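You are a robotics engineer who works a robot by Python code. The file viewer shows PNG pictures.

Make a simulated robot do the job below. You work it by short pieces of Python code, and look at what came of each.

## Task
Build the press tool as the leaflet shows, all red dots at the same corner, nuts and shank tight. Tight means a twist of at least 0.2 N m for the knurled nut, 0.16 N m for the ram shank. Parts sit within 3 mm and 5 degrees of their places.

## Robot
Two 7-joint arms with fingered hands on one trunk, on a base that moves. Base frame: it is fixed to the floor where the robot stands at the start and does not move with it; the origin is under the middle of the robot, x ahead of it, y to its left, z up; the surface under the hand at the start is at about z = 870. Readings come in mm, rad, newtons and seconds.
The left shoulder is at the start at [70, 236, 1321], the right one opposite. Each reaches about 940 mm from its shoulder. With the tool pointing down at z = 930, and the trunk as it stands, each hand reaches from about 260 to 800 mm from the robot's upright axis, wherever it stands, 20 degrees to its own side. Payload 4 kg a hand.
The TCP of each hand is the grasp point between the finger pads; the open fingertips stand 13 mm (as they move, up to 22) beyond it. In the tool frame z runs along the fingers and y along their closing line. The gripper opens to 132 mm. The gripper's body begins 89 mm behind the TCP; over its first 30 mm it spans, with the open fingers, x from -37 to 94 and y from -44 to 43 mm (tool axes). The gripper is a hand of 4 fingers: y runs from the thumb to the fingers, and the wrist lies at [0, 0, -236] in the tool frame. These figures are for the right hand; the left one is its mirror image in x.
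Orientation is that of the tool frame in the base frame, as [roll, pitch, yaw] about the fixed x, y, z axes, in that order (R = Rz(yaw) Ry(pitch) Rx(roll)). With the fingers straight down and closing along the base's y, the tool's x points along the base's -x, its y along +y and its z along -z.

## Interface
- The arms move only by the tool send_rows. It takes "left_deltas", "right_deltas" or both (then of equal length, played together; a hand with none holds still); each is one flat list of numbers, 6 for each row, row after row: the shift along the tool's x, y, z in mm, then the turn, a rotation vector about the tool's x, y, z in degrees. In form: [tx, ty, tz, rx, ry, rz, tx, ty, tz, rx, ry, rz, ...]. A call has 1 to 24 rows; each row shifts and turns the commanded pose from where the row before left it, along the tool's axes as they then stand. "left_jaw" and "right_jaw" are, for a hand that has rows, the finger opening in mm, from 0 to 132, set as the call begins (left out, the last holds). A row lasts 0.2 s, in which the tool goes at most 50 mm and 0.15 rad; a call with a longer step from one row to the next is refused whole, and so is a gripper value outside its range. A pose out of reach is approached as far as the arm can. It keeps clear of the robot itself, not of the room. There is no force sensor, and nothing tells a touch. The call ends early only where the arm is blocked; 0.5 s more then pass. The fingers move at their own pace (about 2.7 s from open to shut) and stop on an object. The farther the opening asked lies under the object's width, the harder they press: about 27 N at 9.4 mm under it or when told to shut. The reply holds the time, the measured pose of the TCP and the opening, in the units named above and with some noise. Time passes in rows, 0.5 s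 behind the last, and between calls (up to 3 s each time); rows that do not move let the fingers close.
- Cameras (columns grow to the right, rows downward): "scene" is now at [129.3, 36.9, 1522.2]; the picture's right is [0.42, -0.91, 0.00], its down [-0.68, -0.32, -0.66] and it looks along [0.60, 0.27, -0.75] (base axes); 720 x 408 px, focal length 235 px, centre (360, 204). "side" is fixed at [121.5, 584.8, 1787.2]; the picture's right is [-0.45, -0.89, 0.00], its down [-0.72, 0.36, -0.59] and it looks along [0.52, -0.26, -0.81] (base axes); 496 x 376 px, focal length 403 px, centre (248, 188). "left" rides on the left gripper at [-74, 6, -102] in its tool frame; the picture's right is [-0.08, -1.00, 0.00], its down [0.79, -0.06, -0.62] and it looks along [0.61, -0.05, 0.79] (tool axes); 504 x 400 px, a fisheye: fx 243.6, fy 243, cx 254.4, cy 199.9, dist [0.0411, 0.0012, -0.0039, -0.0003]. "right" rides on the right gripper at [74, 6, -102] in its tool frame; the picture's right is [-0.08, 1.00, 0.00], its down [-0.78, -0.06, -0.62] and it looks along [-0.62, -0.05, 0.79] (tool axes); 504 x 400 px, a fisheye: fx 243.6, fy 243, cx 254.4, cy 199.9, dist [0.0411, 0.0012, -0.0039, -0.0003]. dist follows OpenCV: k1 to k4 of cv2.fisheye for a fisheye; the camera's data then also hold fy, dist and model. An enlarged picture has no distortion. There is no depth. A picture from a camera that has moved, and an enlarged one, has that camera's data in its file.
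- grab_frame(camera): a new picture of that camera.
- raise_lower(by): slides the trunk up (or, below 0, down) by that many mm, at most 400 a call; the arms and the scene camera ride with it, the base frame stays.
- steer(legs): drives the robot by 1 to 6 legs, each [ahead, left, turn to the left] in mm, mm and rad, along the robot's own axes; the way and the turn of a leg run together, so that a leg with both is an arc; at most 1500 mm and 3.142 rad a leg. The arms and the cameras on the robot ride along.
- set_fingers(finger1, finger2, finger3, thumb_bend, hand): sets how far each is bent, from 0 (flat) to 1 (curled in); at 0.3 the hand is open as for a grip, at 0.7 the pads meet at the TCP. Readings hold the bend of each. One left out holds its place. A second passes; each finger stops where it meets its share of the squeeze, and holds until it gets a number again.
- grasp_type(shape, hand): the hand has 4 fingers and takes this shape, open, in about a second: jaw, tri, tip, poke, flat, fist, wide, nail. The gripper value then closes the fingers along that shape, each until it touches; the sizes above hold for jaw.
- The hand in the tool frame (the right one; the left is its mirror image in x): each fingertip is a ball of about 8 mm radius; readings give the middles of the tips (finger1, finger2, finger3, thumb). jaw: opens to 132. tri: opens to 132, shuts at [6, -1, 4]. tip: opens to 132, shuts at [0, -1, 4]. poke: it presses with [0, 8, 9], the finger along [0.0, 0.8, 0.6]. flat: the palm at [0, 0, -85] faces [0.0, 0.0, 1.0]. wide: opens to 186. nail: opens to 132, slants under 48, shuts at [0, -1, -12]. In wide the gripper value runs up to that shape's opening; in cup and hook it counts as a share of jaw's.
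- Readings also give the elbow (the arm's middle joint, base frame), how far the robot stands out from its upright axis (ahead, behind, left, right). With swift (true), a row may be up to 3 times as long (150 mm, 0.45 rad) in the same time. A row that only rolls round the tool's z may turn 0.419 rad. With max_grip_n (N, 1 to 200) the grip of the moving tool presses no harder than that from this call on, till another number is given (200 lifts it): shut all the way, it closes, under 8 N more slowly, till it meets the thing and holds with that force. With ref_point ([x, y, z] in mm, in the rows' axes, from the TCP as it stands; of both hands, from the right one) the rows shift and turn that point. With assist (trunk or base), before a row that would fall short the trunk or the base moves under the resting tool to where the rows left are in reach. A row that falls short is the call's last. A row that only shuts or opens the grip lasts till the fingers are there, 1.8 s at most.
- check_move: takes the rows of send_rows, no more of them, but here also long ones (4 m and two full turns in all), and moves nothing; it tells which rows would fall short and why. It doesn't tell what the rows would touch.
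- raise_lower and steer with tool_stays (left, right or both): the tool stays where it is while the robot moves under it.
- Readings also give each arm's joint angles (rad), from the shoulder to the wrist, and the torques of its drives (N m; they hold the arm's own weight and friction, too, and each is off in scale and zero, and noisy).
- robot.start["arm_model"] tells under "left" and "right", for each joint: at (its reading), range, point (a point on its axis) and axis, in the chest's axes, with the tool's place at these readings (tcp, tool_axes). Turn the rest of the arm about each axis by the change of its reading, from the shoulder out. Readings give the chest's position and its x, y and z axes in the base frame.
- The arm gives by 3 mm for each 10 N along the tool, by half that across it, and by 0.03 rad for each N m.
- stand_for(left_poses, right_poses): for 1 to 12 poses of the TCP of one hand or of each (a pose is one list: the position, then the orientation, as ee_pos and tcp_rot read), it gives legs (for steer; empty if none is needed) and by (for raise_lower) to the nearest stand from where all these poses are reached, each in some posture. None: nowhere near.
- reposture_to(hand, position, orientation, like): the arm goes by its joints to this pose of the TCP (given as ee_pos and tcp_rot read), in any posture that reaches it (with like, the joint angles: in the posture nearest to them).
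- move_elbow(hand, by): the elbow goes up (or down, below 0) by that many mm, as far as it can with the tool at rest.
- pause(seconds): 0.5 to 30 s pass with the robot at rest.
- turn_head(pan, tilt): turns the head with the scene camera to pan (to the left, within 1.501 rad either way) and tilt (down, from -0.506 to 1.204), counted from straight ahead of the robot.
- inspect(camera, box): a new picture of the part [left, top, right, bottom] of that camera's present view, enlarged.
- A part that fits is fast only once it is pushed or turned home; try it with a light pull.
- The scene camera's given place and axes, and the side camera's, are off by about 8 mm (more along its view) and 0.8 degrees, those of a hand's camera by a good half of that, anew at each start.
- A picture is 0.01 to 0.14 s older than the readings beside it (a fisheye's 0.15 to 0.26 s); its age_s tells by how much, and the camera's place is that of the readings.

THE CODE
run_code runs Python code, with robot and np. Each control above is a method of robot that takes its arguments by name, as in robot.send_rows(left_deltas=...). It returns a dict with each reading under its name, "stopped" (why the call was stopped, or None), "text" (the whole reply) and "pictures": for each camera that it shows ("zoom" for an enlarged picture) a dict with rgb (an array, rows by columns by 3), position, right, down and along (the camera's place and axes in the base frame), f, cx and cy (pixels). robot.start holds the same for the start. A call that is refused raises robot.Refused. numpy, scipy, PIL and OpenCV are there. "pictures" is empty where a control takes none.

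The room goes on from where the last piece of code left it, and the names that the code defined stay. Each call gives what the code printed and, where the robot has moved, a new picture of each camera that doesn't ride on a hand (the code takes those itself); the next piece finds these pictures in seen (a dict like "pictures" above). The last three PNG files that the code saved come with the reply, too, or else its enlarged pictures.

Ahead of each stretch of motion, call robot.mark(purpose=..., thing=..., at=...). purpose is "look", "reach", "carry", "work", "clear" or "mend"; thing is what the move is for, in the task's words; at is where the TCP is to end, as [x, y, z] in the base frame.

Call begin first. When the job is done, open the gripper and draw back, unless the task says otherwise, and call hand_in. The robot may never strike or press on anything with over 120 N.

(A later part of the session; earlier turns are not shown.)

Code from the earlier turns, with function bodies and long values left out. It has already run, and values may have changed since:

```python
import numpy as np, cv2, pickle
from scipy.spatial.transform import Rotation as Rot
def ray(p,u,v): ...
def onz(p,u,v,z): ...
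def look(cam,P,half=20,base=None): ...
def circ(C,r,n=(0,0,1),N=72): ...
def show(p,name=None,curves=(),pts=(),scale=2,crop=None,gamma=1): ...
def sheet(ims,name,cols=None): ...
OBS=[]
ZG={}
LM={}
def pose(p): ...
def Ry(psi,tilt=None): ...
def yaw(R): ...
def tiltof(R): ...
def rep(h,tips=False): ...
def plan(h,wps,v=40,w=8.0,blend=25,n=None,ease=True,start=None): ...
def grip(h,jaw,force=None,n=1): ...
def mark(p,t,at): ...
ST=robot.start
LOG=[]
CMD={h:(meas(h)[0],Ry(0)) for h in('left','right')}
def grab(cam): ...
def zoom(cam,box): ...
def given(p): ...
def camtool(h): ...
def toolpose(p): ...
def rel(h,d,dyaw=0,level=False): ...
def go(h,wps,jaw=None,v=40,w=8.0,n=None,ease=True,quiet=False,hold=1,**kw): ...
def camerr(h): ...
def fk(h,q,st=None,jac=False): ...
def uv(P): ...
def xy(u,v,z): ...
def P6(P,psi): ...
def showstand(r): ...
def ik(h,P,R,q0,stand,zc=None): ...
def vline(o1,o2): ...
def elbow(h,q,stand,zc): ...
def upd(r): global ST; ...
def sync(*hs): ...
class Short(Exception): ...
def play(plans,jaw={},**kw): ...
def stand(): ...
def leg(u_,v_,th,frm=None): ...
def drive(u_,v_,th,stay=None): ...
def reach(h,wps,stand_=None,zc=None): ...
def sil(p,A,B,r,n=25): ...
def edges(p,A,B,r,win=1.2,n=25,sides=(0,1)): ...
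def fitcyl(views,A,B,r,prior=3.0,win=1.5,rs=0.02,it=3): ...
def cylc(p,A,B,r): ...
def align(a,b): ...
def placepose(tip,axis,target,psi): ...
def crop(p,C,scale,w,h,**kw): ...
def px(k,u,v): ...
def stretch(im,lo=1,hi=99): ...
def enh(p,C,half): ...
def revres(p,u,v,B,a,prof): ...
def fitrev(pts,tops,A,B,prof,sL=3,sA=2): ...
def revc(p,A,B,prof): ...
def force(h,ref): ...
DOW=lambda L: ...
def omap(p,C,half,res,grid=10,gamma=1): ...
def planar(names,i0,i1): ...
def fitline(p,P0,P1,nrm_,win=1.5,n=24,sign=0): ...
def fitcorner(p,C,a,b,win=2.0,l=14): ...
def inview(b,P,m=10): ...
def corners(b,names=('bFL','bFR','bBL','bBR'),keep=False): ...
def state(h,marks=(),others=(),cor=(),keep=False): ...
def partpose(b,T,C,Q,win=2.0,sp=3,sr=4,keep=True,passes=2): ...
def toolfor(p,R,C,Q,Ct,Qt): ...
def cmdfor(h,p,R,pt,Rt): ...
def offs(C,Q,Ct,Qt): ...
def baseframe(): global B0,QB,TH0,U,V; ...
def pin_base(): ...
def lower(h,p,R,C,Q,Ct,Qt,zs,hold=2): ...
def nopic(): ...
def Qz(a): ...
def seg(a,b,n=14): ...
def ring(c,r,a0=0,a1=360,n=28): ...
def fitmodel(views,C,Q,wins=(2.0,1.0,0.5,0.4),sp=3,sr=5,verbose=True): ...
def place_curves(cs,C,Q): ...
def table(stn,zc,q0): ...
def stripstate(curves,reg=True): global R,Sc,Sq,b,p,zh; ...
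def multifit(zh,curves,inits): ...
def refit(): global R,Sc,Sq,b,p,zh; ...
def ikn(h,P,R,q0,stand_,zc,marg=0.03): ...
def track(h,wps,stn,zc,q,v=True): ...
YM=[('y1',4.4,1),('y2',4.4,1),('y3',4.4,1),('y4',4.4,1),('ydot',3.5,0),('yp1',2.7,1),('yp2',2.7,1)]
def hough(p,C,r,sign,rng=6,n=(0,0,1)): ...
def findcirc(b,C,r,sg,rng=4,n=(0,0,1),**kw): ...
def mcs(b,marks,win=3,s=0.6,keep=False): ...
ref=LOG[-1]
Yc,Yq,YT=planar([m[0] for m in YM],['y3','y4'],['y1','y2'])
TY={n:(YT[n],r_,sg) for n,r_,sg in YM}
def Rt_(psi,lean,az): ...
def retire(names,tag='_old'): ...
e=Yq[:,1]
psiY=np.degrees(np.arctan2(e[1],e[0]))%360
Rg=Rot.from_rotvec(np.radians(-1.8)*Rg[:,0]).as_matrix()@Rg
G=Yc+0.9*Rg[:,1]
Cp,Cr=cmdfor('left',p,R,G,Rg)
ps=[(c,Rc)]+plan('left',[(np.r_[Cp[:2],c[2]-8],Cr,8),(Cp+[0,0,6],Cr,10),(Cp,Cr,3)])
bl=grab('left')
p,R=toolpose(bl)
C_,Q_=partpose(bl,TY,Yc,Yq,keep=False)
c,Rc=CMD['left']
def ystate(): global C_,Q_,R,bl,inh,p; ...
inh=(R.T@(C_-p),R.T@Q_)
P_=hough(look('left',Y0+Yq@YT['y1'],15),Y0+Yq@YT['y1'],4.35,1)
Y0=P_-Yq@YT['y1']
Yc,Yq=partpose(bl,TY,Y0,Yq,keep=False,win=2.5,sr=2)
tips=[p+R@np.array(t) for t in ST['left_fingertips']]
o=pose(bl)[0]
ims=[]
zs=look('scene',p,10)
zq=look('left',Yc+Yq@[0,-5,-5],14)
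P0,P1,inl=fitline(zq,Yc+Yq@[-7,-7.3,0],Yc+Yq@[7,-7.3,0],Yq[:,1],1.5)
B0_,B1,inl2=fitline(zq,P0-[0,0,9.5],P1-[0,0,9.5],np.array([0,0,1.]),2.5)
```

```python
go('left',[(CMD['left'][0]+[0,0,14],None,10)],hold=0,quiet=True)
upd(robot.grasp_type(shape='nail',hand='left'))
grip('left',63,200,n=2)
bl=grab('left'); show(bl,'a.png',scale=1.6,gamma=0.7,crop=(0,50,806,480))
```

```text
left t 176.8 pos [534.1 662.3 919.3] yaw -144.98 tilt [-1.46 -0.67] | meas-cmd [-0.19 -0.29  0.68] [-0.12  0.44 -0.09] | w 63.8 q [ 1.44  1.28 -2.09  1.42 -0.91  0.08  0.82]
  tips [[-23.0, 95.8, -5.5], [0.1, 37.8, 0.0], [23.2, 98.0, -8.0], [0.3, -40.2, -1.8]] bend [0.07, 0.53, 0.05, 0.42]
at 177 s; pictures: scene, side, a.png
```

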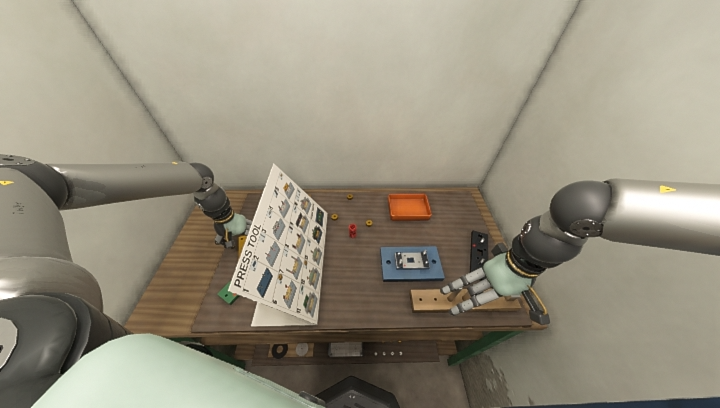

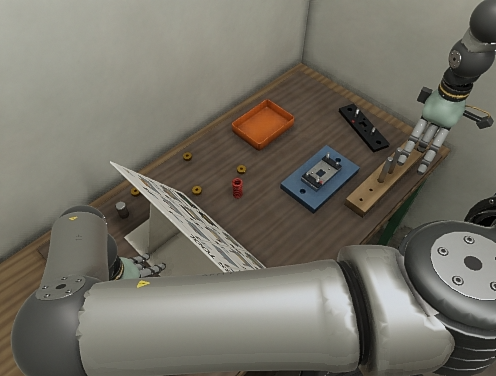

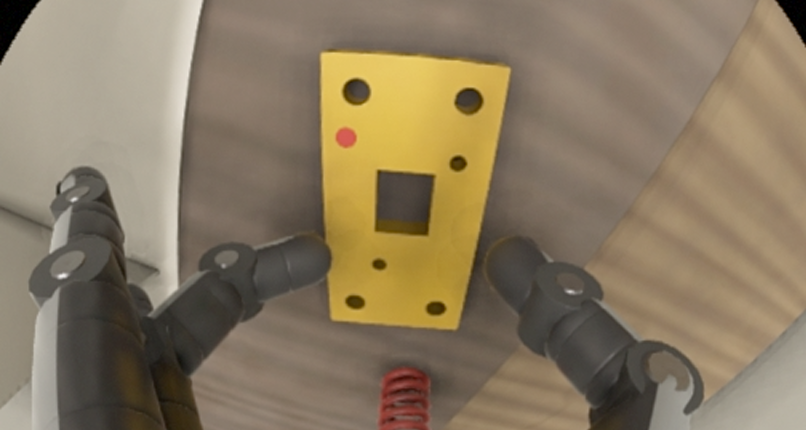

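```python
import inspect as _i
bl=grab('left'); bs=grab('side'); bc=grab('scene')
from PIL import Image
Image.fromarray(bl['rgb']).resize((1008,800),Image.BICUBIC).save('a.png')
Image.fromarray(bs['rgb']).resize((992,752),Image.BICUBIC).save('b.png')
Image.fromarray(bc['rgb']).resize((1440,816),Image.BICUBIC).save('c.png')
print(TY, Yc, Yq)
rep('left',True)
```

```text
{'y1': (array([-17.04,  43.09,  -0.02]), 4.4, 1), 'y2': (array([17.04, 43.13,  0.  ]), 4.4, 1), 'y3': (array([ 17.04, -43.11,  -0.02]), 4.4, 1), 'y4': (array([-17.04, -43.11,   0.04]), 4.4, 1), 'ydot': (array([-20.09,  28.01,   0.02]), 3.5, 0), 'yp1': (array([16.53, 22.09, -0.03]), 2.7, 1), 'yp2': (array([ -7.53, -22.06,  -0.01]), 2.7, 1)} [534.77 663.88 895.18] [[-0.58 -0.82  0.  ]
 [ 0.82 -0.58  0.  ]
 [ 0.    0.    1.  ]]
left t 176.8 pos [534.1 662.3 919.3] yaw -144.98 tilt [-1.46 -0.67] | meas-cmd [-0.19 -0.29  0.68] [-0.12  0.44 -0.09] | w 63.8 q [ 1.44  1.28 -2.09  1.42 -0.91  0.08  0.82]
  tips [[-23.0, 95.8, -5.5], [0.1, 37.8, 0.0], [23.2, 98.0, -8.0], [0.3, -40.2, -1.8]] bend [0.07, 0.53, 0.05, 0.42]
at 177 s; pictures: a.png, b.png, c.png
```

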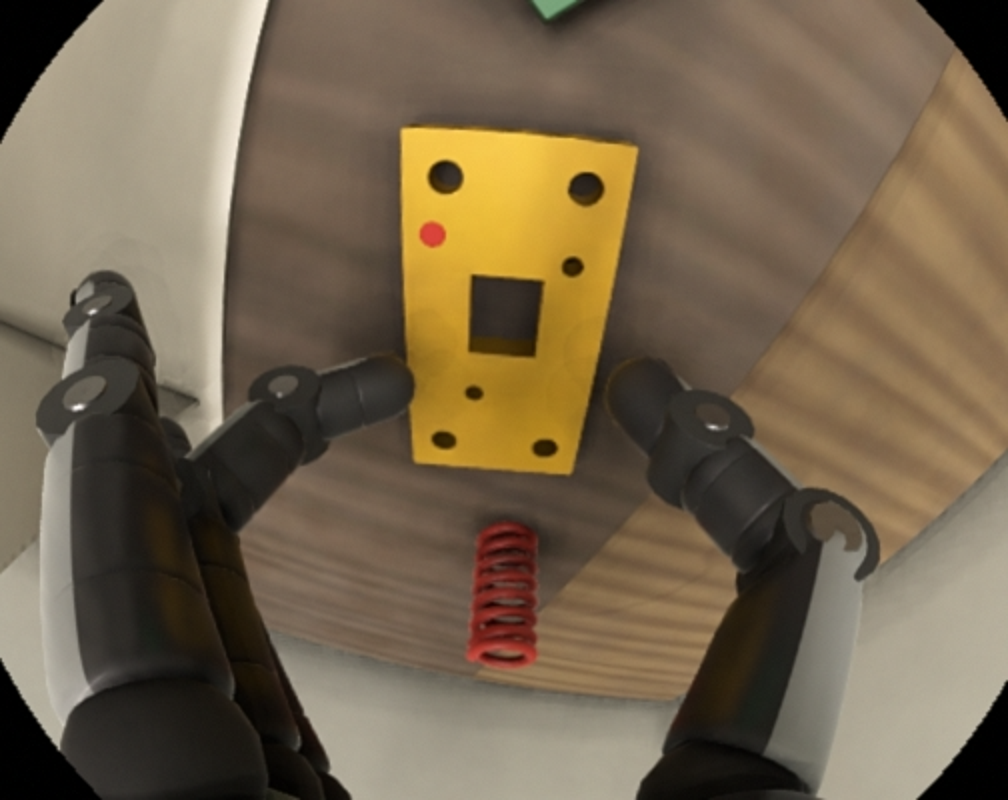

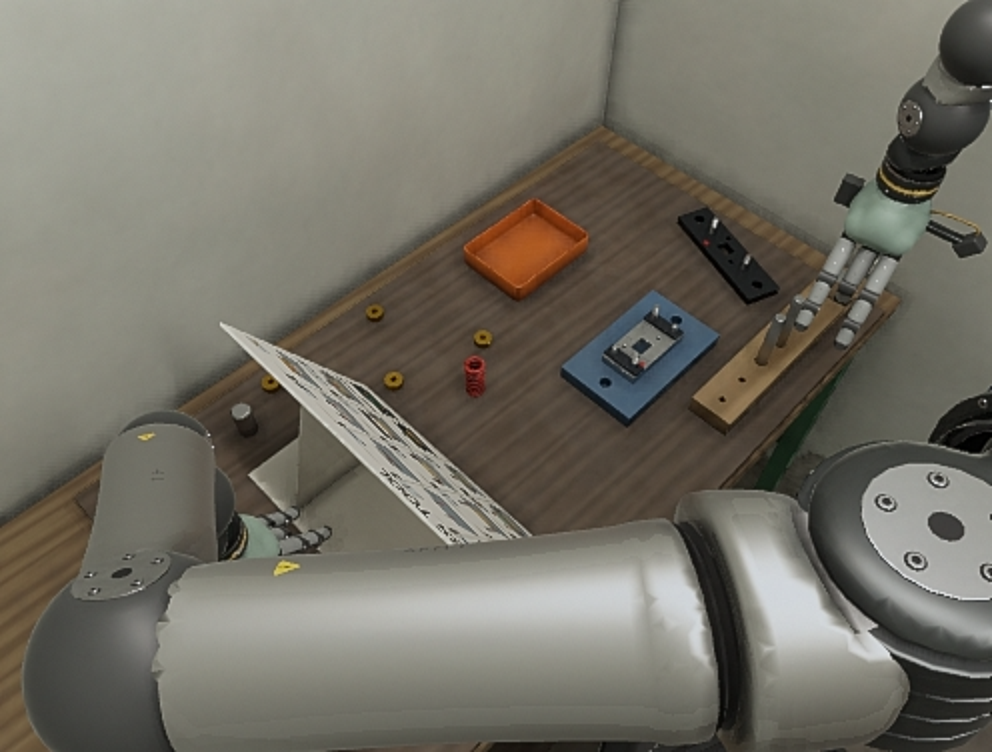

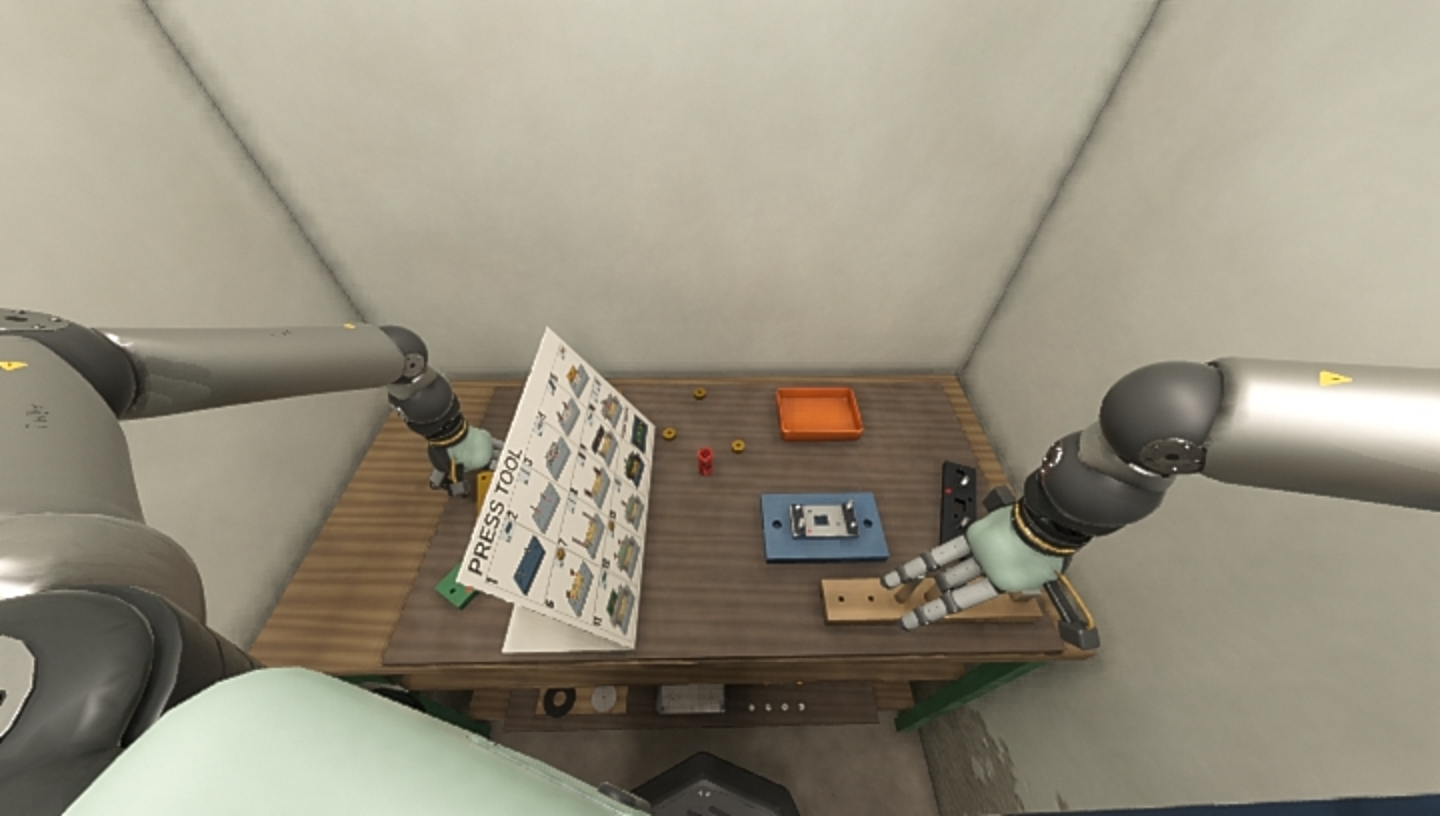

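```python
seen_=set()
for L in LOG:
    for h in ('left','right'):
        t=np.array(L[h+'_fingertips'])
        if t[0][1]>70 and abs(t[0][1]-t[1][1])>20:
            key=(h,round(L[h+'_gripper_width']),round(t[1][2]))
            if key in seen_: continue
            seen_.add(key); print(h,L['time_s'],L[h+'_gripper_width'],t.tolist(),L[h+'_bend'],np.round(L[h+'_ee_pos'][2],1))
print([k for k in ST.keys()])
z=zoom('left',[120,150,380,270]); show(z,'a.png',scale=2,gamma=0.6)
```

```text
right 0.9 132.0 [[22.7, 101.5, -11.0], [0.4, 74.5, 4.8], [-23.0, 101.4, -10.6], [0.0, -75.6, 4.5]] [0.03, 0.3, 0.03, 0.27] 1092.3
right 4.2 27.9 [[22.7, 103.3, -13.6], [0.1, 21.4, 5.0], [-22.4, 102.7, -13.5], [0.5, -23.5, 4.2]] [0.0, 0.62, 0.0, 0.62] 1034.0
right 5.7 24.1 [[23.7, 99.7, -10.6], [0.2, 20.3, 5.4], [-22.8, 100.1, -10.7], [-0.1, -22.4, 3.6]] [0.03, 0.63, 0.03, 0.63] 966.4
right 9.5 3.5 [[22.9, 79.5, 2.8], [0.6, 8.9, 5.3], [-23.8, 79.8, 3.0], [-0.2, -9.5, 2.7]] [0.24, 0.7, 0.24, 0.69] 932.8
right 11.5 13.3 [[23.2, 101.9, -12.5], [-0.2, 15.0, 4.5], [-22.7, 102.0, -11.4], [-0.1, -16.6, 3.9]] [0.01, 0.66, 0.01, 0.66] 931.6
right 16.7 3.3 [[22.7, 83.5, 1.8], [-0.3, 9.1, 4.6], [-22.7, 84.3, 1.8], [0.6, -10.0, 2.6]] [0.2, 0.7, 0.2, 0.69] 980.1
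right 33.2 24.8 [[23.1, 101.7, -12.3], [-0.5, 20.6, 4.9], [-23.1, 102.3, -12.5], [0.5, -22.2, 4.6]] [0.01, 0.63, 0.01, 0.63] 930.9
right 35.2 5.4 [[23.3, 94.0, -4.5], [-0.2, 9.9, 3.5], [-23.4, 93.8, -4.7], [-0.1, -10.0, 2.9]] [0.1, 0.69, 0.1, 0.69] 930.7
right 47.0 26.0 [[22.8, 101.5, -11.7], [-0.4, 20.3, 5.8], [-22.8, 101.0, -10.0], [-0.2, -23.5, 4.3]] [0.01, 0.63, 0.02, 0.62] 989.0
right 83.8 31.1 [[22.8, 103.2, -12.1], [0.2, 22.8, -11.3], [-22.7, 102.5, -11.5], [0.0, -25.9, -13.8]] [0.0, 0.66, 0.02, 0.5] 918.9
right 85.8 27.9 [[22.8, 103.2, -12.1], [0.2, 22.8, -11.3], [-22.1, 102.7, -13.2], [0.3, -24.0, -12.1]] [0.01, 0.67, 0.0, 0.5] 879.5
right 87.6 14.5 [[22.9, 101.7, -12.4], [0.0, 15.5, -10.6], [-22.1, 102.7, -13.2], [0.4, -18.3, -12.1]] [0.01, 0.71, 0.0, 0.55] 879.6
right 89.5 9.9 [[23.1, 79.5, 2.6], [-0.2, 12.1, -10.4], [-22.9, 89.6, -1.1], [0.1, -17.4, -13.7]] [0.24, 0.72, 0.14, 0.55] 908.3
right 93.1 10.0 [[23.1, 78.6, 4.0], [-0.1, 11.9, -11.4], [-23.4, 82.9, 2.1], [-0.1, -18.4, -12.2]] [0.26, 0.73, 0.21, 0.55] 957.1
right 101.5 29.8 [[23.0, 102.2, -11.5], [0.5, 23.2, -11.6], [-23.6, 101.9, -11.2], [-0.3, -23.7, -12.7]] [0.0, 0.66, 0.01, 0.5] 972.3
right 110.7 31.9 [[23.0, 102.2, -11.5], [0.0, 25.4, -11.6], [-23.6, 101.9, -11.2], [-1.0, -26.5, -12.2]] [0.0, 0.64, 0.01, 0.5] 922.1
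right 113.8 14.8 [[23.0, 102.2, -11.5], [-0.5, 14.1, -10.9], [-23.6, 101.9, -11.2], [0.2, -18.9, -11.3]] [0.0, 0.72, 0.02, 0.54] 879.6
right 115.6 10.8 [[22.6, 89.3, -1.7], [-0.7, 12.2, -11.0], [-22.9, 77.0, 2.3], [-0.1, -16.8, -11.7]] [0.14, 0.73, 0.26, 0.55] 903.4
right 119.3 10.7 [[22.6, 89.3, -1.7], [-0.2, 12.5, -10.4], [-22.9, 77.0, 2.3], [0.5, -16.7, -13.0]] [0.14, 0.72, 0.26, 0.55] 956.7
right 122.4 11.8 [[22.6, 89.3, -1.7], [0.0, 11.8, -11.3], [-22.9, 77.0, 2.3], [-0.4, -18.1, -13.6]] [0.14, 0.73, 0.26, 0.54] 931.1
right 133.2 8.5 [[22.5, 83.7, 2.7], [0.0, 11.8, -11.3], [-22.3, 76.7, 3.3], [0.7, -16.4, -10.8]] [0.18, 0.73, 0.27, 0.55] 934.2
right 134.5 8.6 [[22.5, 83.7, 2.7], [0.0, 11.8, -11.3], [-22.3, 76.7, 3.3], [0.7, -16.4, -10.8]] [0.18, 0.73, 0.27, 0.55] 921.6
right 137.8 29.2 [[22.4, 103.7, -13.1], [0.0, 23.6, -10.4], [-22.8, 102.0, -12.0], [0.2, -24.5, -12.4]] [0.01, 0.66, 0.01, 0.5] 984.6
left 174.5 130.9 [[-23.0, 98.6, -9.0], [0.0, 72.8, 6.2], [22.9, 95.7, -7.4], [0.3, -70.9, 4.8]] [0.04, 0.31, 0.09, 0.32] 919.3
left 176.8 63.8 [[-23.0, 95.8, -5.5], [0.1, 37.8, 0.0], [23.2, 98.0, -8.0], [0.3, -40.2, -1.8]] [0.07, 0.53, 0.05, 0.42] 919.3
['stopped', 'text', 'time_s', 'left_ee_pos', 'left_tcp_rot', 'left_gripper_width', 'left_shape', 'left_bend', 'left_fingertips', 'left_joint angles', 'left_joint torques', 'left_elbow', 'right_ee_pos', 'right_tcp_rot', 'right_gripper_width', 'right_shape', 'right_bend', 'right_fingertips', 'right_joint angles', 'right_joint torques', 'right_elbow', "left joints allow a turn about the tool's z of", 'trunk travel left (down, up)', 'robot x, y, heading', 'stands out', 'chest position', 'chest axes', 'head pan, tilt', 'pictures', 'short']
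at 177 s; pictures: a.png
```

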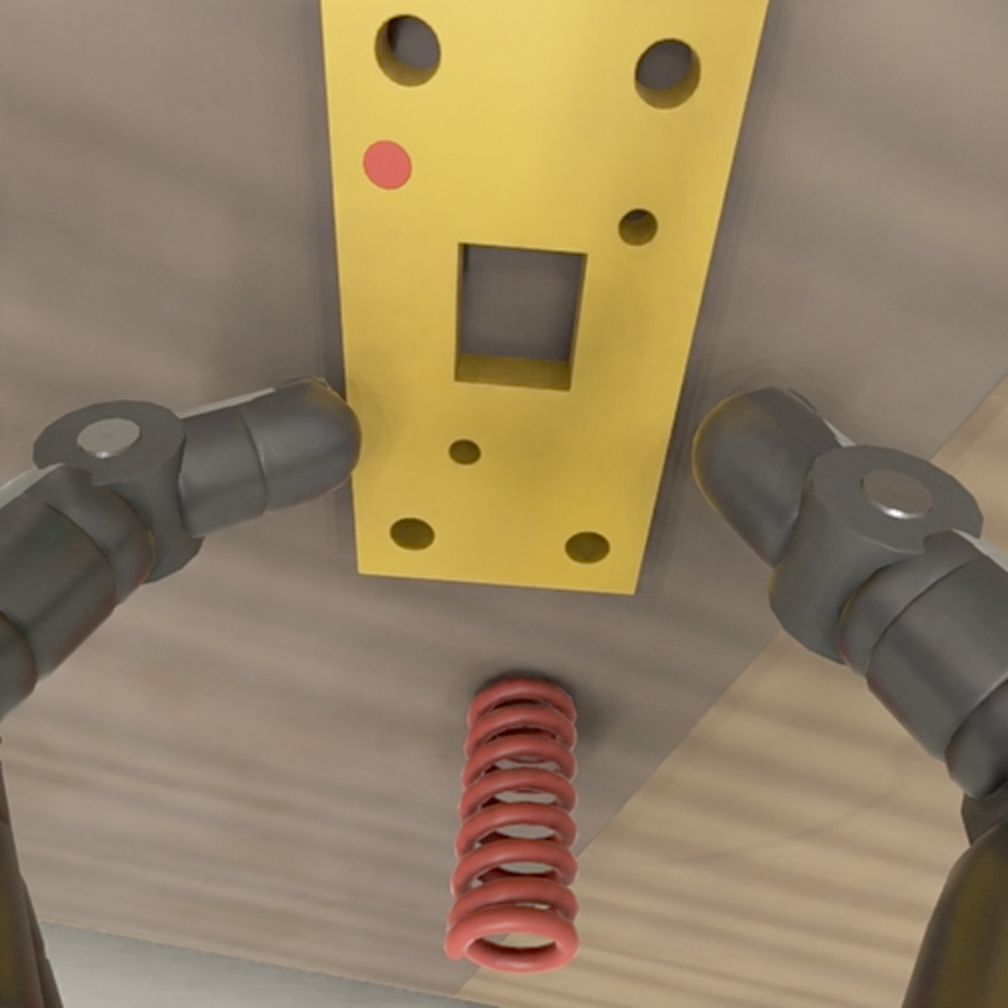

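```python
p,R=toolpose(bl); print(p,yaw(R),tiltof(R))
C_,Q_=partpose(bl,TY,Yc,Yq,keep=False); print(C_,'in tool',R.T@(C_-p),np.degrees(Rot.from_matrix(R.T@Q_).as_rotvec()))
o=pose(z)[0]
def onx(zz,u_,v_,p,R,x=0):
    o=pose(zz)[0]; d=R.T@ray(zz,u_,v_); oo=R.T@(o-p); return oo+d*(x-oo[0])/d[0]
for nm,(a,b) in dict(f_in=(361,435),f_nail=(325,380),f_low=(310,487),f_joint=(108,437),t_in=(694,450),t_tip=(770,388),t_joint=(897,492)).items(): print(nm,onx(z,a/2,b/2,p,R))
def sph(zz,c,r): return circ(c,r,c-pose(zz)[0])
cs=[sph(z,p+R@np.array(t),8) for t in ST['left_fingertips']]
rect=np.array([[-28,-55,0],[28,-55,0],[28,55,0],[-28,55,0],[-28,-55,0]],float)
cs+= [seg(C_+Q_@rect[i],C_+Q_@rect[i+1]) for i in range(4)]
show(z,'a.png',scale=2,gamma=0.6,curves=cs)
```

```text
[534.1 662.3 919.3] -144.93179341331543 [-1.68 -0.77]
part [('y1', 4.36, 0.0), ('y2', 4.34, 0.02), ('y3', 4.34, 0.0), ('y4', 4.35, 0.01), ('ydot', 3.47, 0.01), ('yp1', 2.85, 0.02), ('yp2', 2.85, 0.01)] sd [0.05 0.04 0.13] [0.16 0.14 0.04]
[535.35 663.5  895.39] in tool [ 1.85 -1.02 23.88] [-126.34  126.69    2.31]
f_in [ 0.   19.44 -4.39]
f_nail [ 0.   26.58  8.19]
f_low [  0.    23.95 -15.59]
f_joint [ 0.   51.16 -8.27]
t_in [  0.   -25.9   -2.91]
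t_tip [  0.   -40.47  14.27]
t_joint [  0.   -52.28  -9.28]
at 177 s; pictures: a.png
```

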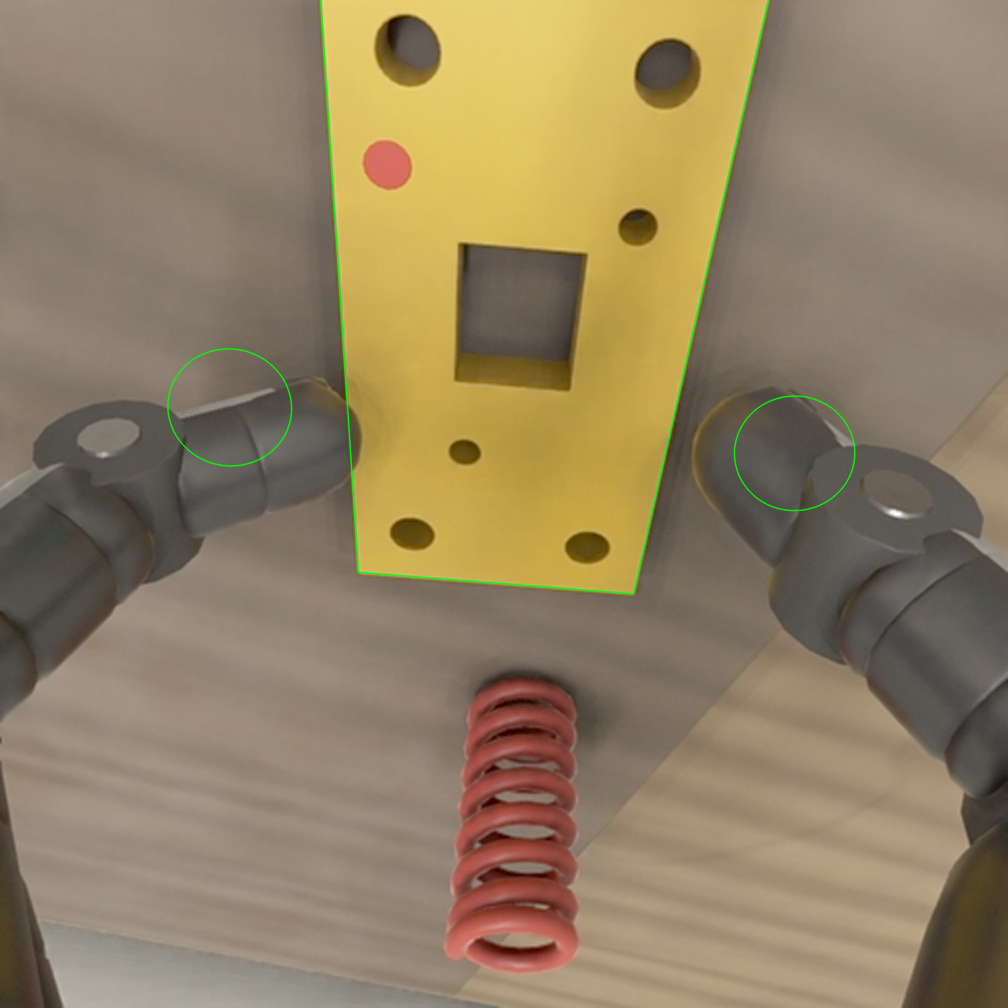

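```python
r=robot.grab_frame(camera='left'); print(r['text'][:1500]); print(r.keys())
print([ (L['time_s'],L['left_gripper_width'],L['left_shape'],L['left_bend']) for L in LOG[-5:]])
print(ST['text'][:1500])
nopic()
```

```text
taken
dict_keys(['stopped', 'text', 'taken', 'pictures'])
[(171.2, 52.0, 'jaw', [0.55, 0.55, 0.55, 0.53]), (172.9, 44.1, 'jaw', [0.57, 0.57, 0.57, 0.56]), (173.6, 44.1, 'jaw', [0.57, 0.57, 0.57, 0.56]), (174.5, 130.9, 'nail', [0.04, 0.31, 0.09, 0.32]), (176.8, 63.8, 'nail', [0.07, 0.53, 0.05, 0.42])]
time_s: 176.8
left_ee_pos: [534.1, 662.3, 919.3]
left_tcp_rot: [3.114, 0.005, 0.611]
left_gripper_width: 63.8
left_shape: nail
left_bend: [0.07, 0.53, 0.05, 0.42]
left_fingertips: [[-23.0, 95.8, -5.5], [0.1, 37.8, 0.0], [23.2, 98.0, -8.0], [0.3, -40.2, -1.8]]
left_joint angles: [1.438, 1.278, -2.087, 1.415, -0.909, 0.079, 0.822]
left_joint torques: [11.43, 1.08, 4.63, -0.18, 0.06, 0.07, 0.02]
left_elbow: [297.6, 670.7, 1397.7]
right_ee_pos: [510.8, -85.6, 1085.6]
right_tcp_rot: [3.14, 0.002, -2.652]
right_gripper_width: 29.2
right_shape: nail
right_bend: [0.01, 0.66, 0.01, 0.5]
right_fingertips: [[22.4, 103.7, -13.1], [0.0, 23.6, -10.4], [-22.8, 102.0, -12.0], [0.2, -24.5, -12.4]]
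right_joint angles: [1.976, 0.639, -2.215, 2.119, -1.07, 0.08, 0.862]
right_joint torques: [20.52, -4.3, 6.81, 2.28, -0.15, 0.2, 0.28]
right_elbow: [409.6, -317.8, 1529.6]
left joints allow a turn about the tool's z of: [3.84, -2.269]
trunk travel left (down, up): [-908.0, 32.0]
robot x, y, heading: [78.6, 117.9, -0.037]
stands out: [520.0, 288.0, 633.0, 502.0]
chest position: [80.8, 120.9, 1431.7]
chest axes: [[0.999, -0.0444, -0.0015], [0.0444, 0.999, -0.0006], [0.0016, 0.0005, 1.0]]
head pan, tilt: [0.353, 0.848]
at 177 s; pictures: n.png
```

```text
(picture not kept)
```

```python
r=upd(robot.pause(seconds=0.5)); rep('left',True)
bl=grab('left'); p,R=toolpose(bl); z=zoom('left',[120,150,380,270])
cs=[sph(z,p+R@np.array(t),8) for t in ST['left_fingertips']]
im1=show(z,None,scale=1.5,gamma=0.6,curves=cs)
br=grab('right'); pr,Rr=toolpose(br); zr=zoom('right',[150,130,350,270])
im2=show(zr,None,scale=1.5,gamma=0.6,curves=[sph(zr,pr+Rr@np.array(t),8) for t in ST['right_fingertips']])
sheet([im1,im2],'a.png')
```

```text
left t 177.3 pos [534.1 662.3 919.3] yaw -144.98 tilt [-1.46 -0.67] | meas-cmd [-0.19 -0.29  0.68] [-0.12  0.44 -0.09] | w 63.4 q [ 1.44  1.28 -2.09  1.42 -0.91  0.08  0.82]
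  tips [[-23.0, 99.5, -9.8], [-0.2, 39.3, -0.5], [22.7, 95.7, -6.7], [0.2, -41.1, -2.6]] bend [0.03, 0.52, 0.07, 0.42]
at 177 s; pictures: scene, side, a.png
```

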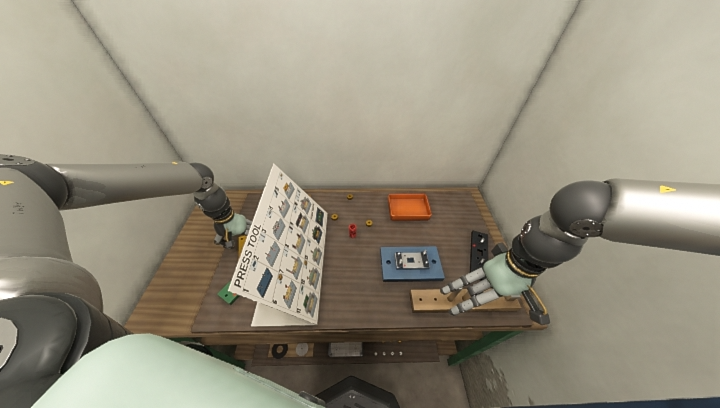

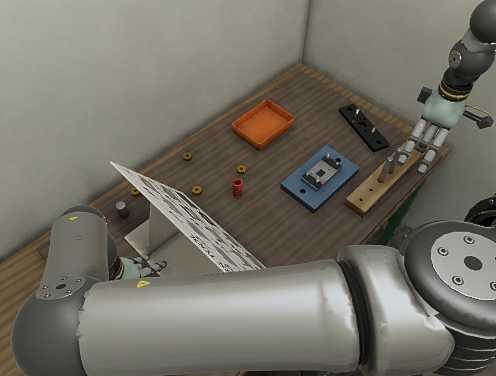

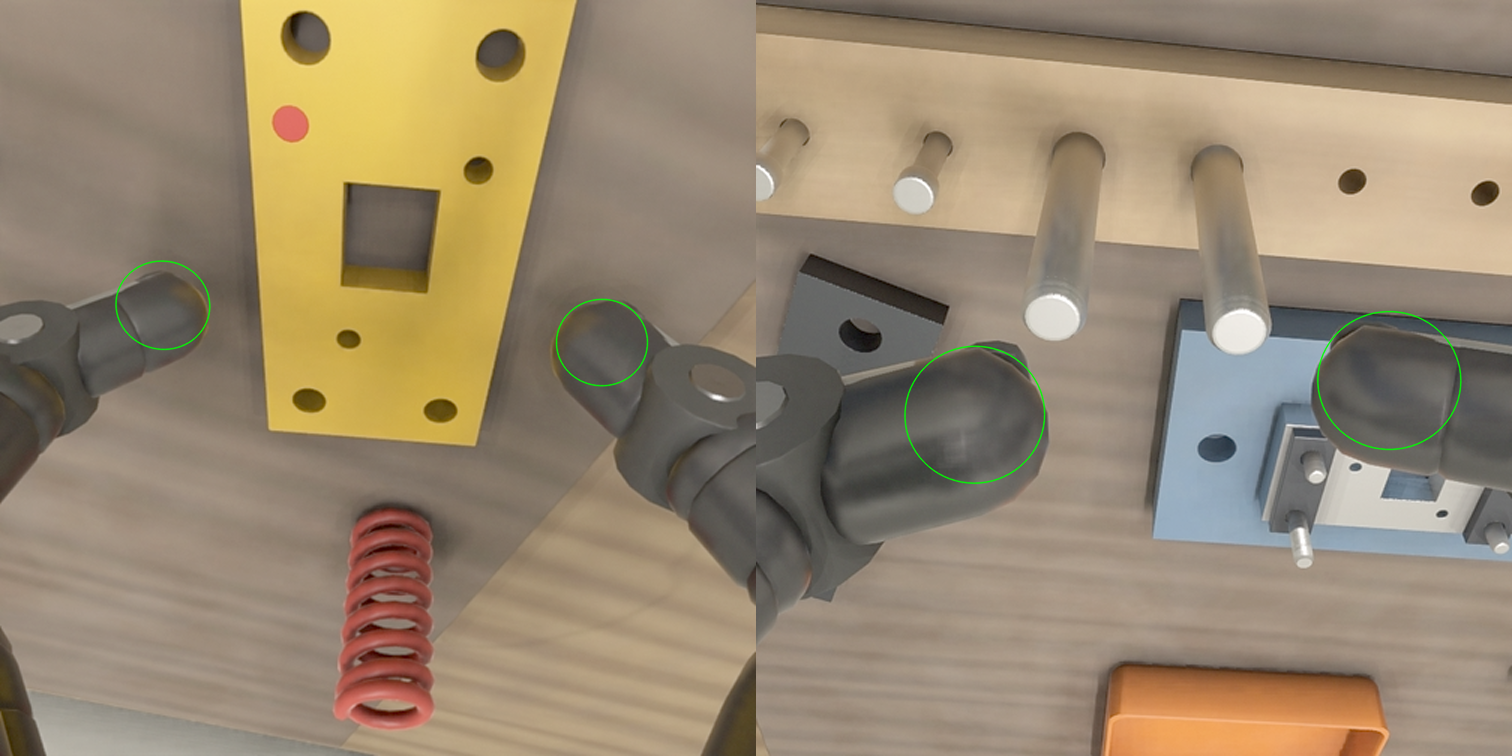

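```python
C_,Q_=partpose(bl,TY,Yc,Yq,keep=False)
mid=p+R@np.array([0,-0.9,0]); d=(C_-mid); d[2]=0; print(C_,d)
c,Rc=CMD['left']
tgt=c+d; tgt[2]=889.5
mark('reach','stripper plate',tgt)
ref=LOG[-1]
go('left',[(c+d*0.8+[0,0,-15],None,12),(tgt,None,7)],hold=2); print(force('left',ref)); rep('left',True)
bl=grab('left'); p,R=toolpose(bl); C_,Q_=partpose(bl,TY,C_,Q_,keep=False); print('in tool',R.T@(C_-p),C_)
z=zoom('left',[120,130,380,290])
show(z,'a.png',scale=2,gamma=0.6,curves=[sph(z,p+R@np.array(t),8) for t in ST['left_fingertips']])
zs=look('side',xy(73,530,890),70); show(zs,'b.png',scale=2)
```

```text
part [('y1', 4.36, 0.01), ('y2', 4.34, 0.02), ('y3', 4.34, 0.01), ('y4', 4.35, 0.01), ('ydot', 3.47, 0.01), ('yp1', 2.86, 0.02), ('yp2', 2.84, 0.01)] sd [0.05 0.04 0.13] [0.16 0.14 0.04]
[535.37 663.51 895.39] [1.79 0.47 0.  ]
left t 178.9 pos [535.7 661.5 892.1] yaw -144.99 tilt [-1.32 -0.57] | meas-cmd [-0.38 -1.57  2.6 ] [ 0.02  0.54 -0.09] | w 63.5 q [ 1.43  1.22 -2.17  1.36 -0.82  0.11  0.85]
[ 1.07 -1.12 -3.01]
left t 178.9 pos [535.7 661.5 892.1] yaw -144.99 tilt [-1.32 -0.57] | meas-cmd [-0.38 -1.57  2.6 ] [ 0.02  0.54 -0.09] | w 63.5 q [ 1.43  1.22 -2.17  1.36 -0.82  0.11  0.85]
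  tips [[-23.4, 103.2, -12.1], [-0.2, 39.3, -0.5], [23.1, 94.5, -5.8], [0.6, -42.0, -1.9]] bend [0.01, 0.52, 0.07, 0.42]
part [('y1', 4.36, 0.01), ('y2', 4.35, 0.01), ('y3', 4.32, 0.01), ('y4', 4.36, 0.01), ('ydot', 3.47, 0.01), ('yp1', 2.85, 0.01), ('yp2', 2.83, 0.02)] sd [0.05 0.04 0.1 ] [0.14 0.12 0.04]
in tool [-0.49 -1.33 -3.1 ] [534.5  662.38 895.17]
at 179 s; pictures: scene, side, a.png, b.png
```

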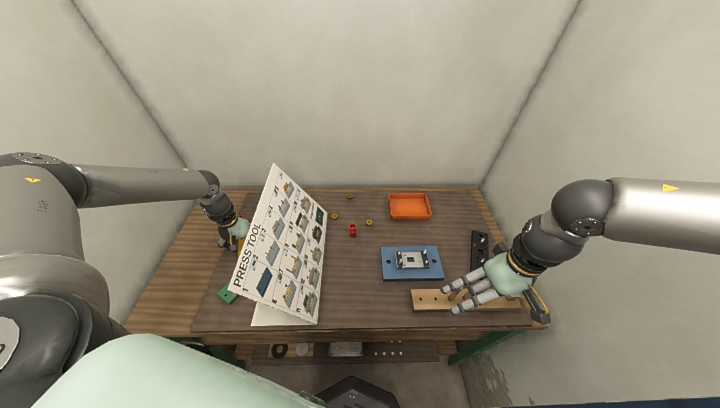

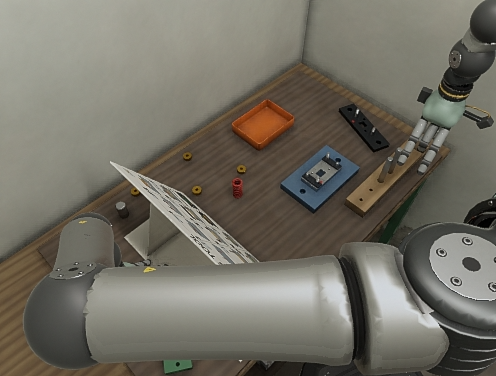

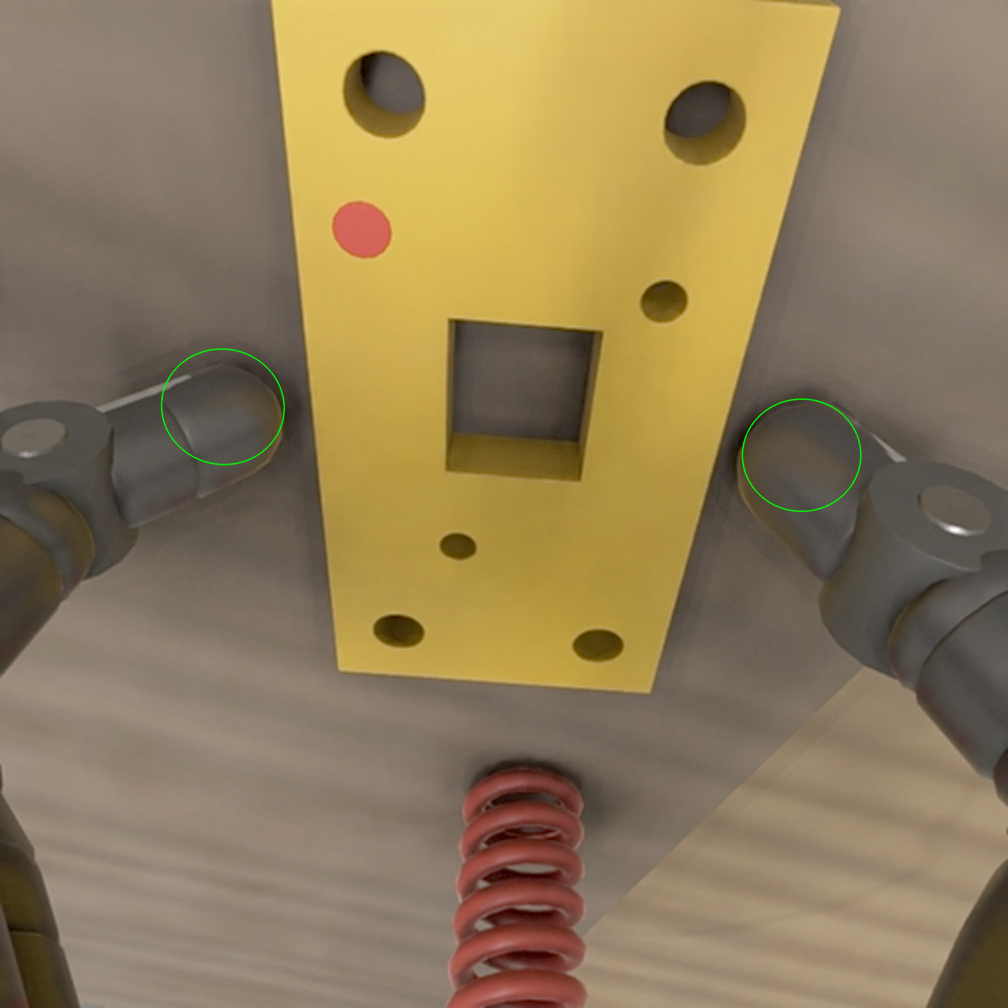

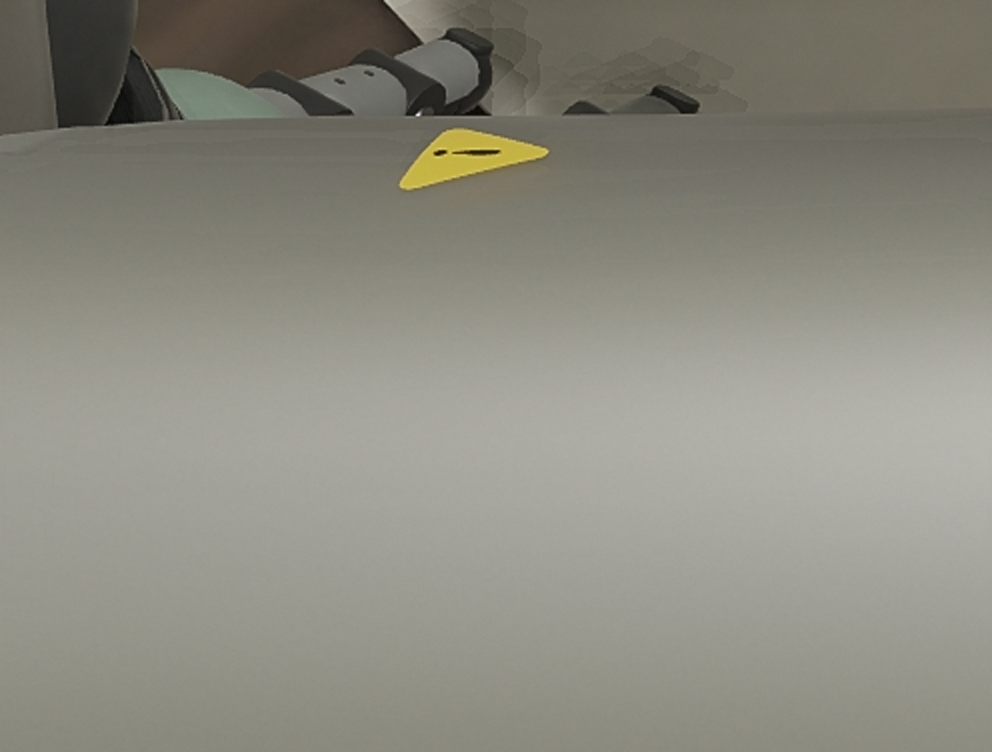

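```python
ref=LOG[-1]
c,Rc=CMD['left']
play({'left':[(c+[0,0,-3],Rc),(c+[0,0,-5],Rc)]+[(c+[0,0,-5],Rc)]*2},{'left':56.5}); rep('left',True); print(force('left',ref))
def ypic(name='a.png'):
    global bl,p,R,C_,Q_,z
    bl=grab('left'); p,R=toolpose(bl); C_,Q_=partpose(bl,TY,C_,Q_,keep=False); print('in tool',R.T@(C_-p),C_,'tilt',np.degrees(Q_[:2,2]))
    z=zoom('left',[120,130,380,290])
    im=show(z,None,scale=2,gamma=0.6,curves=[sph(z,p+R@np.array(t),8) for t in ST['left_fingertips']]); Image.fromarray(im[200:700]).save(name)
ypic()
```

```text
left t 180.2 pos [534.8 664.8 887.4] yaw -144.88 tilt [-0.89 -0.49] | meas-cmd [-1.28  1.73  2.9 ] [0.45 0.63 0.03] | w 57.6 q [ 1.42  1.21 -2.17  1.35 -0.81  0.11  0.85]
  tips [[-22.8, 90.0, -1.7], [0.7, 29.7, -3.9], [22.9, 86.0, 0.3], [-0.2, -39.2, -5.7]] bend [0.14, 0.59, 0.16, 0.42]
[ 1.18 -2.61 -4.79]
part [] sd [3. 3. 3.] [4. 4. 4.]
in tool [-1.67  1.96 -7.73] [534.5  662.38 895.17] tilt [ 0.1  -0.12]
at 180 s; pictures: scene, side, a.png
```

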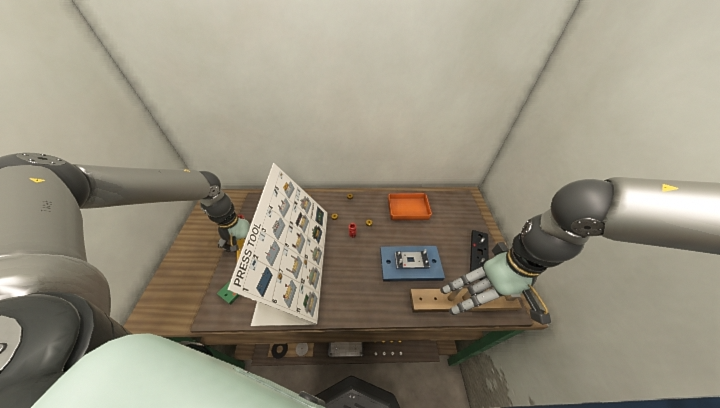

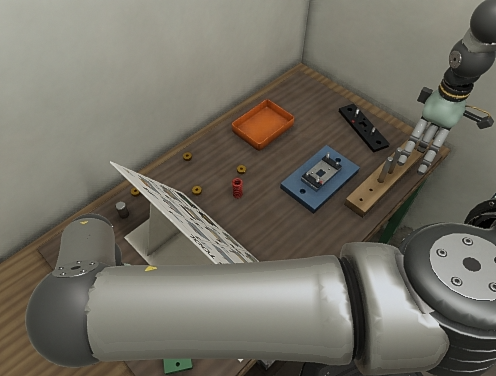

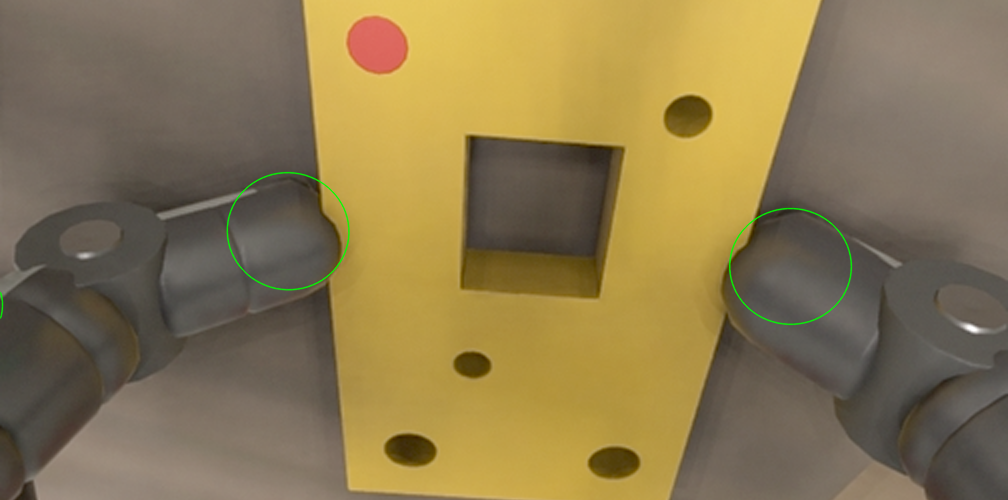

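```python
def yfind(tz=None):
    global bl,p,R,C_,Q_
    bl=grab('left'); p,R=toolpose(bl)
    ds=[]
    for n in ('y1','y2','y3','y4'):
        P=C_+Q_@TY[n][0]; zz,C2,r2,inl=findcirc(bl,P,4.35,1,8); ds.append(C2-P)
    print(np.round(ds,1).tolist()); C_=C_+np.median(ds,0)
    C_,Q_=partpose(bl,TY,C_,Q_,keep=False,win=2.5); print('in tool',R.T@(C_-p),C_,'tilt',np.degrees(Q_[:2,2]))
    print('tips in plate',[(Q_.T@(p+R@np.array(t)-C_)).round(1).tolist() for t in ST['left_fingertips']])
yfind()
show(bl,'a.png',scale=2,gamma=0.7,curves=[sph(bl,p+R@np.array(t),8) for t in ST['left_fingertips']])
```

```text
[[-2.5, 5.1, 0.0], [-2.4, 4.7, 0.0], [-3.6, 4.3, 0.0], [-3.4, 4.9, 0.0]]
part [('y1', 4.35, 0.01), ('y2', 4.34, 0.01), ('y3', 4.32, 0.01), ('y4', 4.34, 0.02), ('ydot', 3.48, 0.02), ('yp1', 2.85, 0.01), ('yp2', 2.81, 0.02)] sd [0.05 0.04 0.1 ] [0.14 0.12 0.04]
in tool [-0.58 -3.73 -6.86] [532.12 667.63 894.19] tilt [-0.1  0.2]
tips in plate [[-93.7, 22.5, -3.6], [-33.5, -1.2, -2.5], [-89.9, -23.2, -5.9], [35.4, -0.5, -1.7]]
at 180 s; pictures: a.png
```

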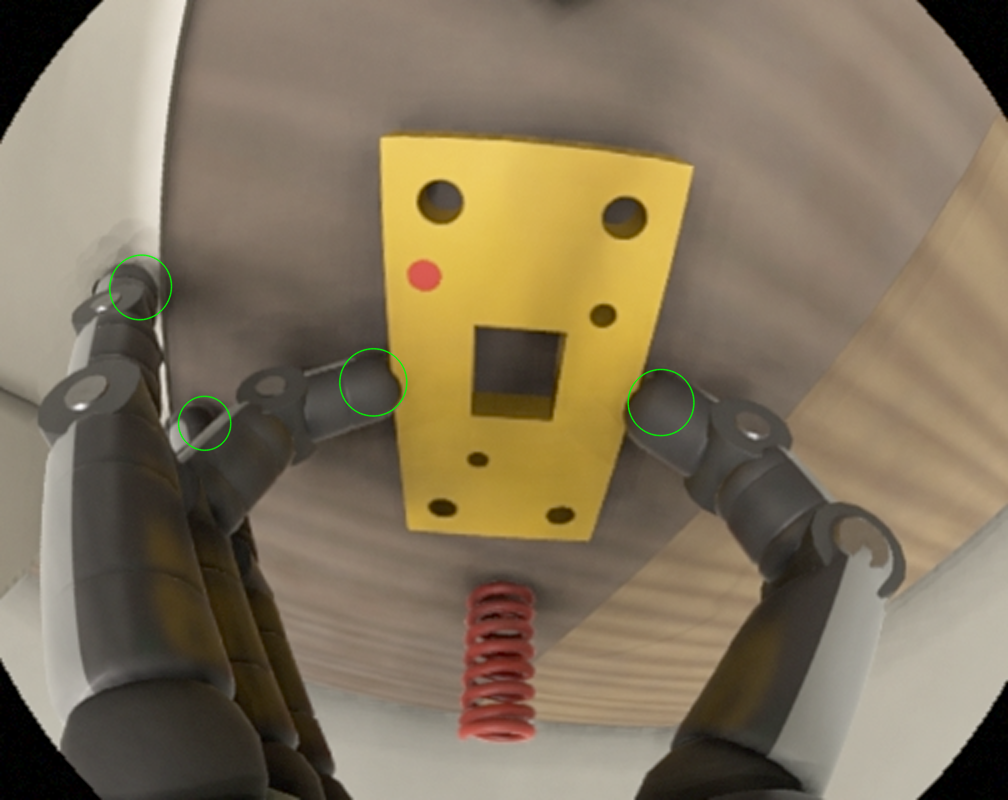

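```python
ref=LOG[-1]
c,Rc=CMD['left']
play({'left':[(c+[0,0,-1.2],Rc)]*3},{'left':0},max_grip_n=12); rep('left',True); print(force('left',ref))
yfind()
im=show(zoom('left',[120,130,380,290]),None,scale=2,gamma=0.6); Image.fromarray(im[200:700]).save('a.png')
```

```text
left t 181.0 pos [536.2 662.6 887.9] yaw -145.04 tilt [-1.68 -0.96] | meas-cmd [ 0.12 -0.47  4.6 ] [-0.33  0.15 -0.15] | w 55.6 q [ 1.41  1.22 -2.17  1.35 -0.8   0.12  0.85]
  tips [[-23.0, 87.6, -1.2], [-0.5, 30.3, -5.2], [23.4, 86.1, 1.1], [-0.1, -38.5, -7.1]] bend [0.15, 0.59, 0.17, 0.42]
[-0.13  1.34  0.19]
[[1.8, -2.2, 0.0], [1.6, -1.8, 0.0], [2.7, -1.3, 0.0], [2.9, -1.8, 0.0]]
part [('y1', 4.35, 0.02), ('y2', 4.35, 0.02), ('y3', 4.32, 0.01), ('y4', 4.35, 0.02), ('ydot', 3.48, 0.03), ('yp1', 2.86, 0.01), ('yp2', 2.82, 0.02)] sd [0.05 0.04 0.1 ] [0.14 0.12 0.04]
in tool [-0.56 -3.42 -7.59] [533.66 665.32 895.37] tilt [-0.06  0.17]
tips in plate [[-91.1, 22.7, -3.3], [-33.8, 0.0, -1.3], [-89.8, -23.7, -5.9], [35.0, -0.5, -1.6]]
at 181 s; pictures: scene, side, a.png
```

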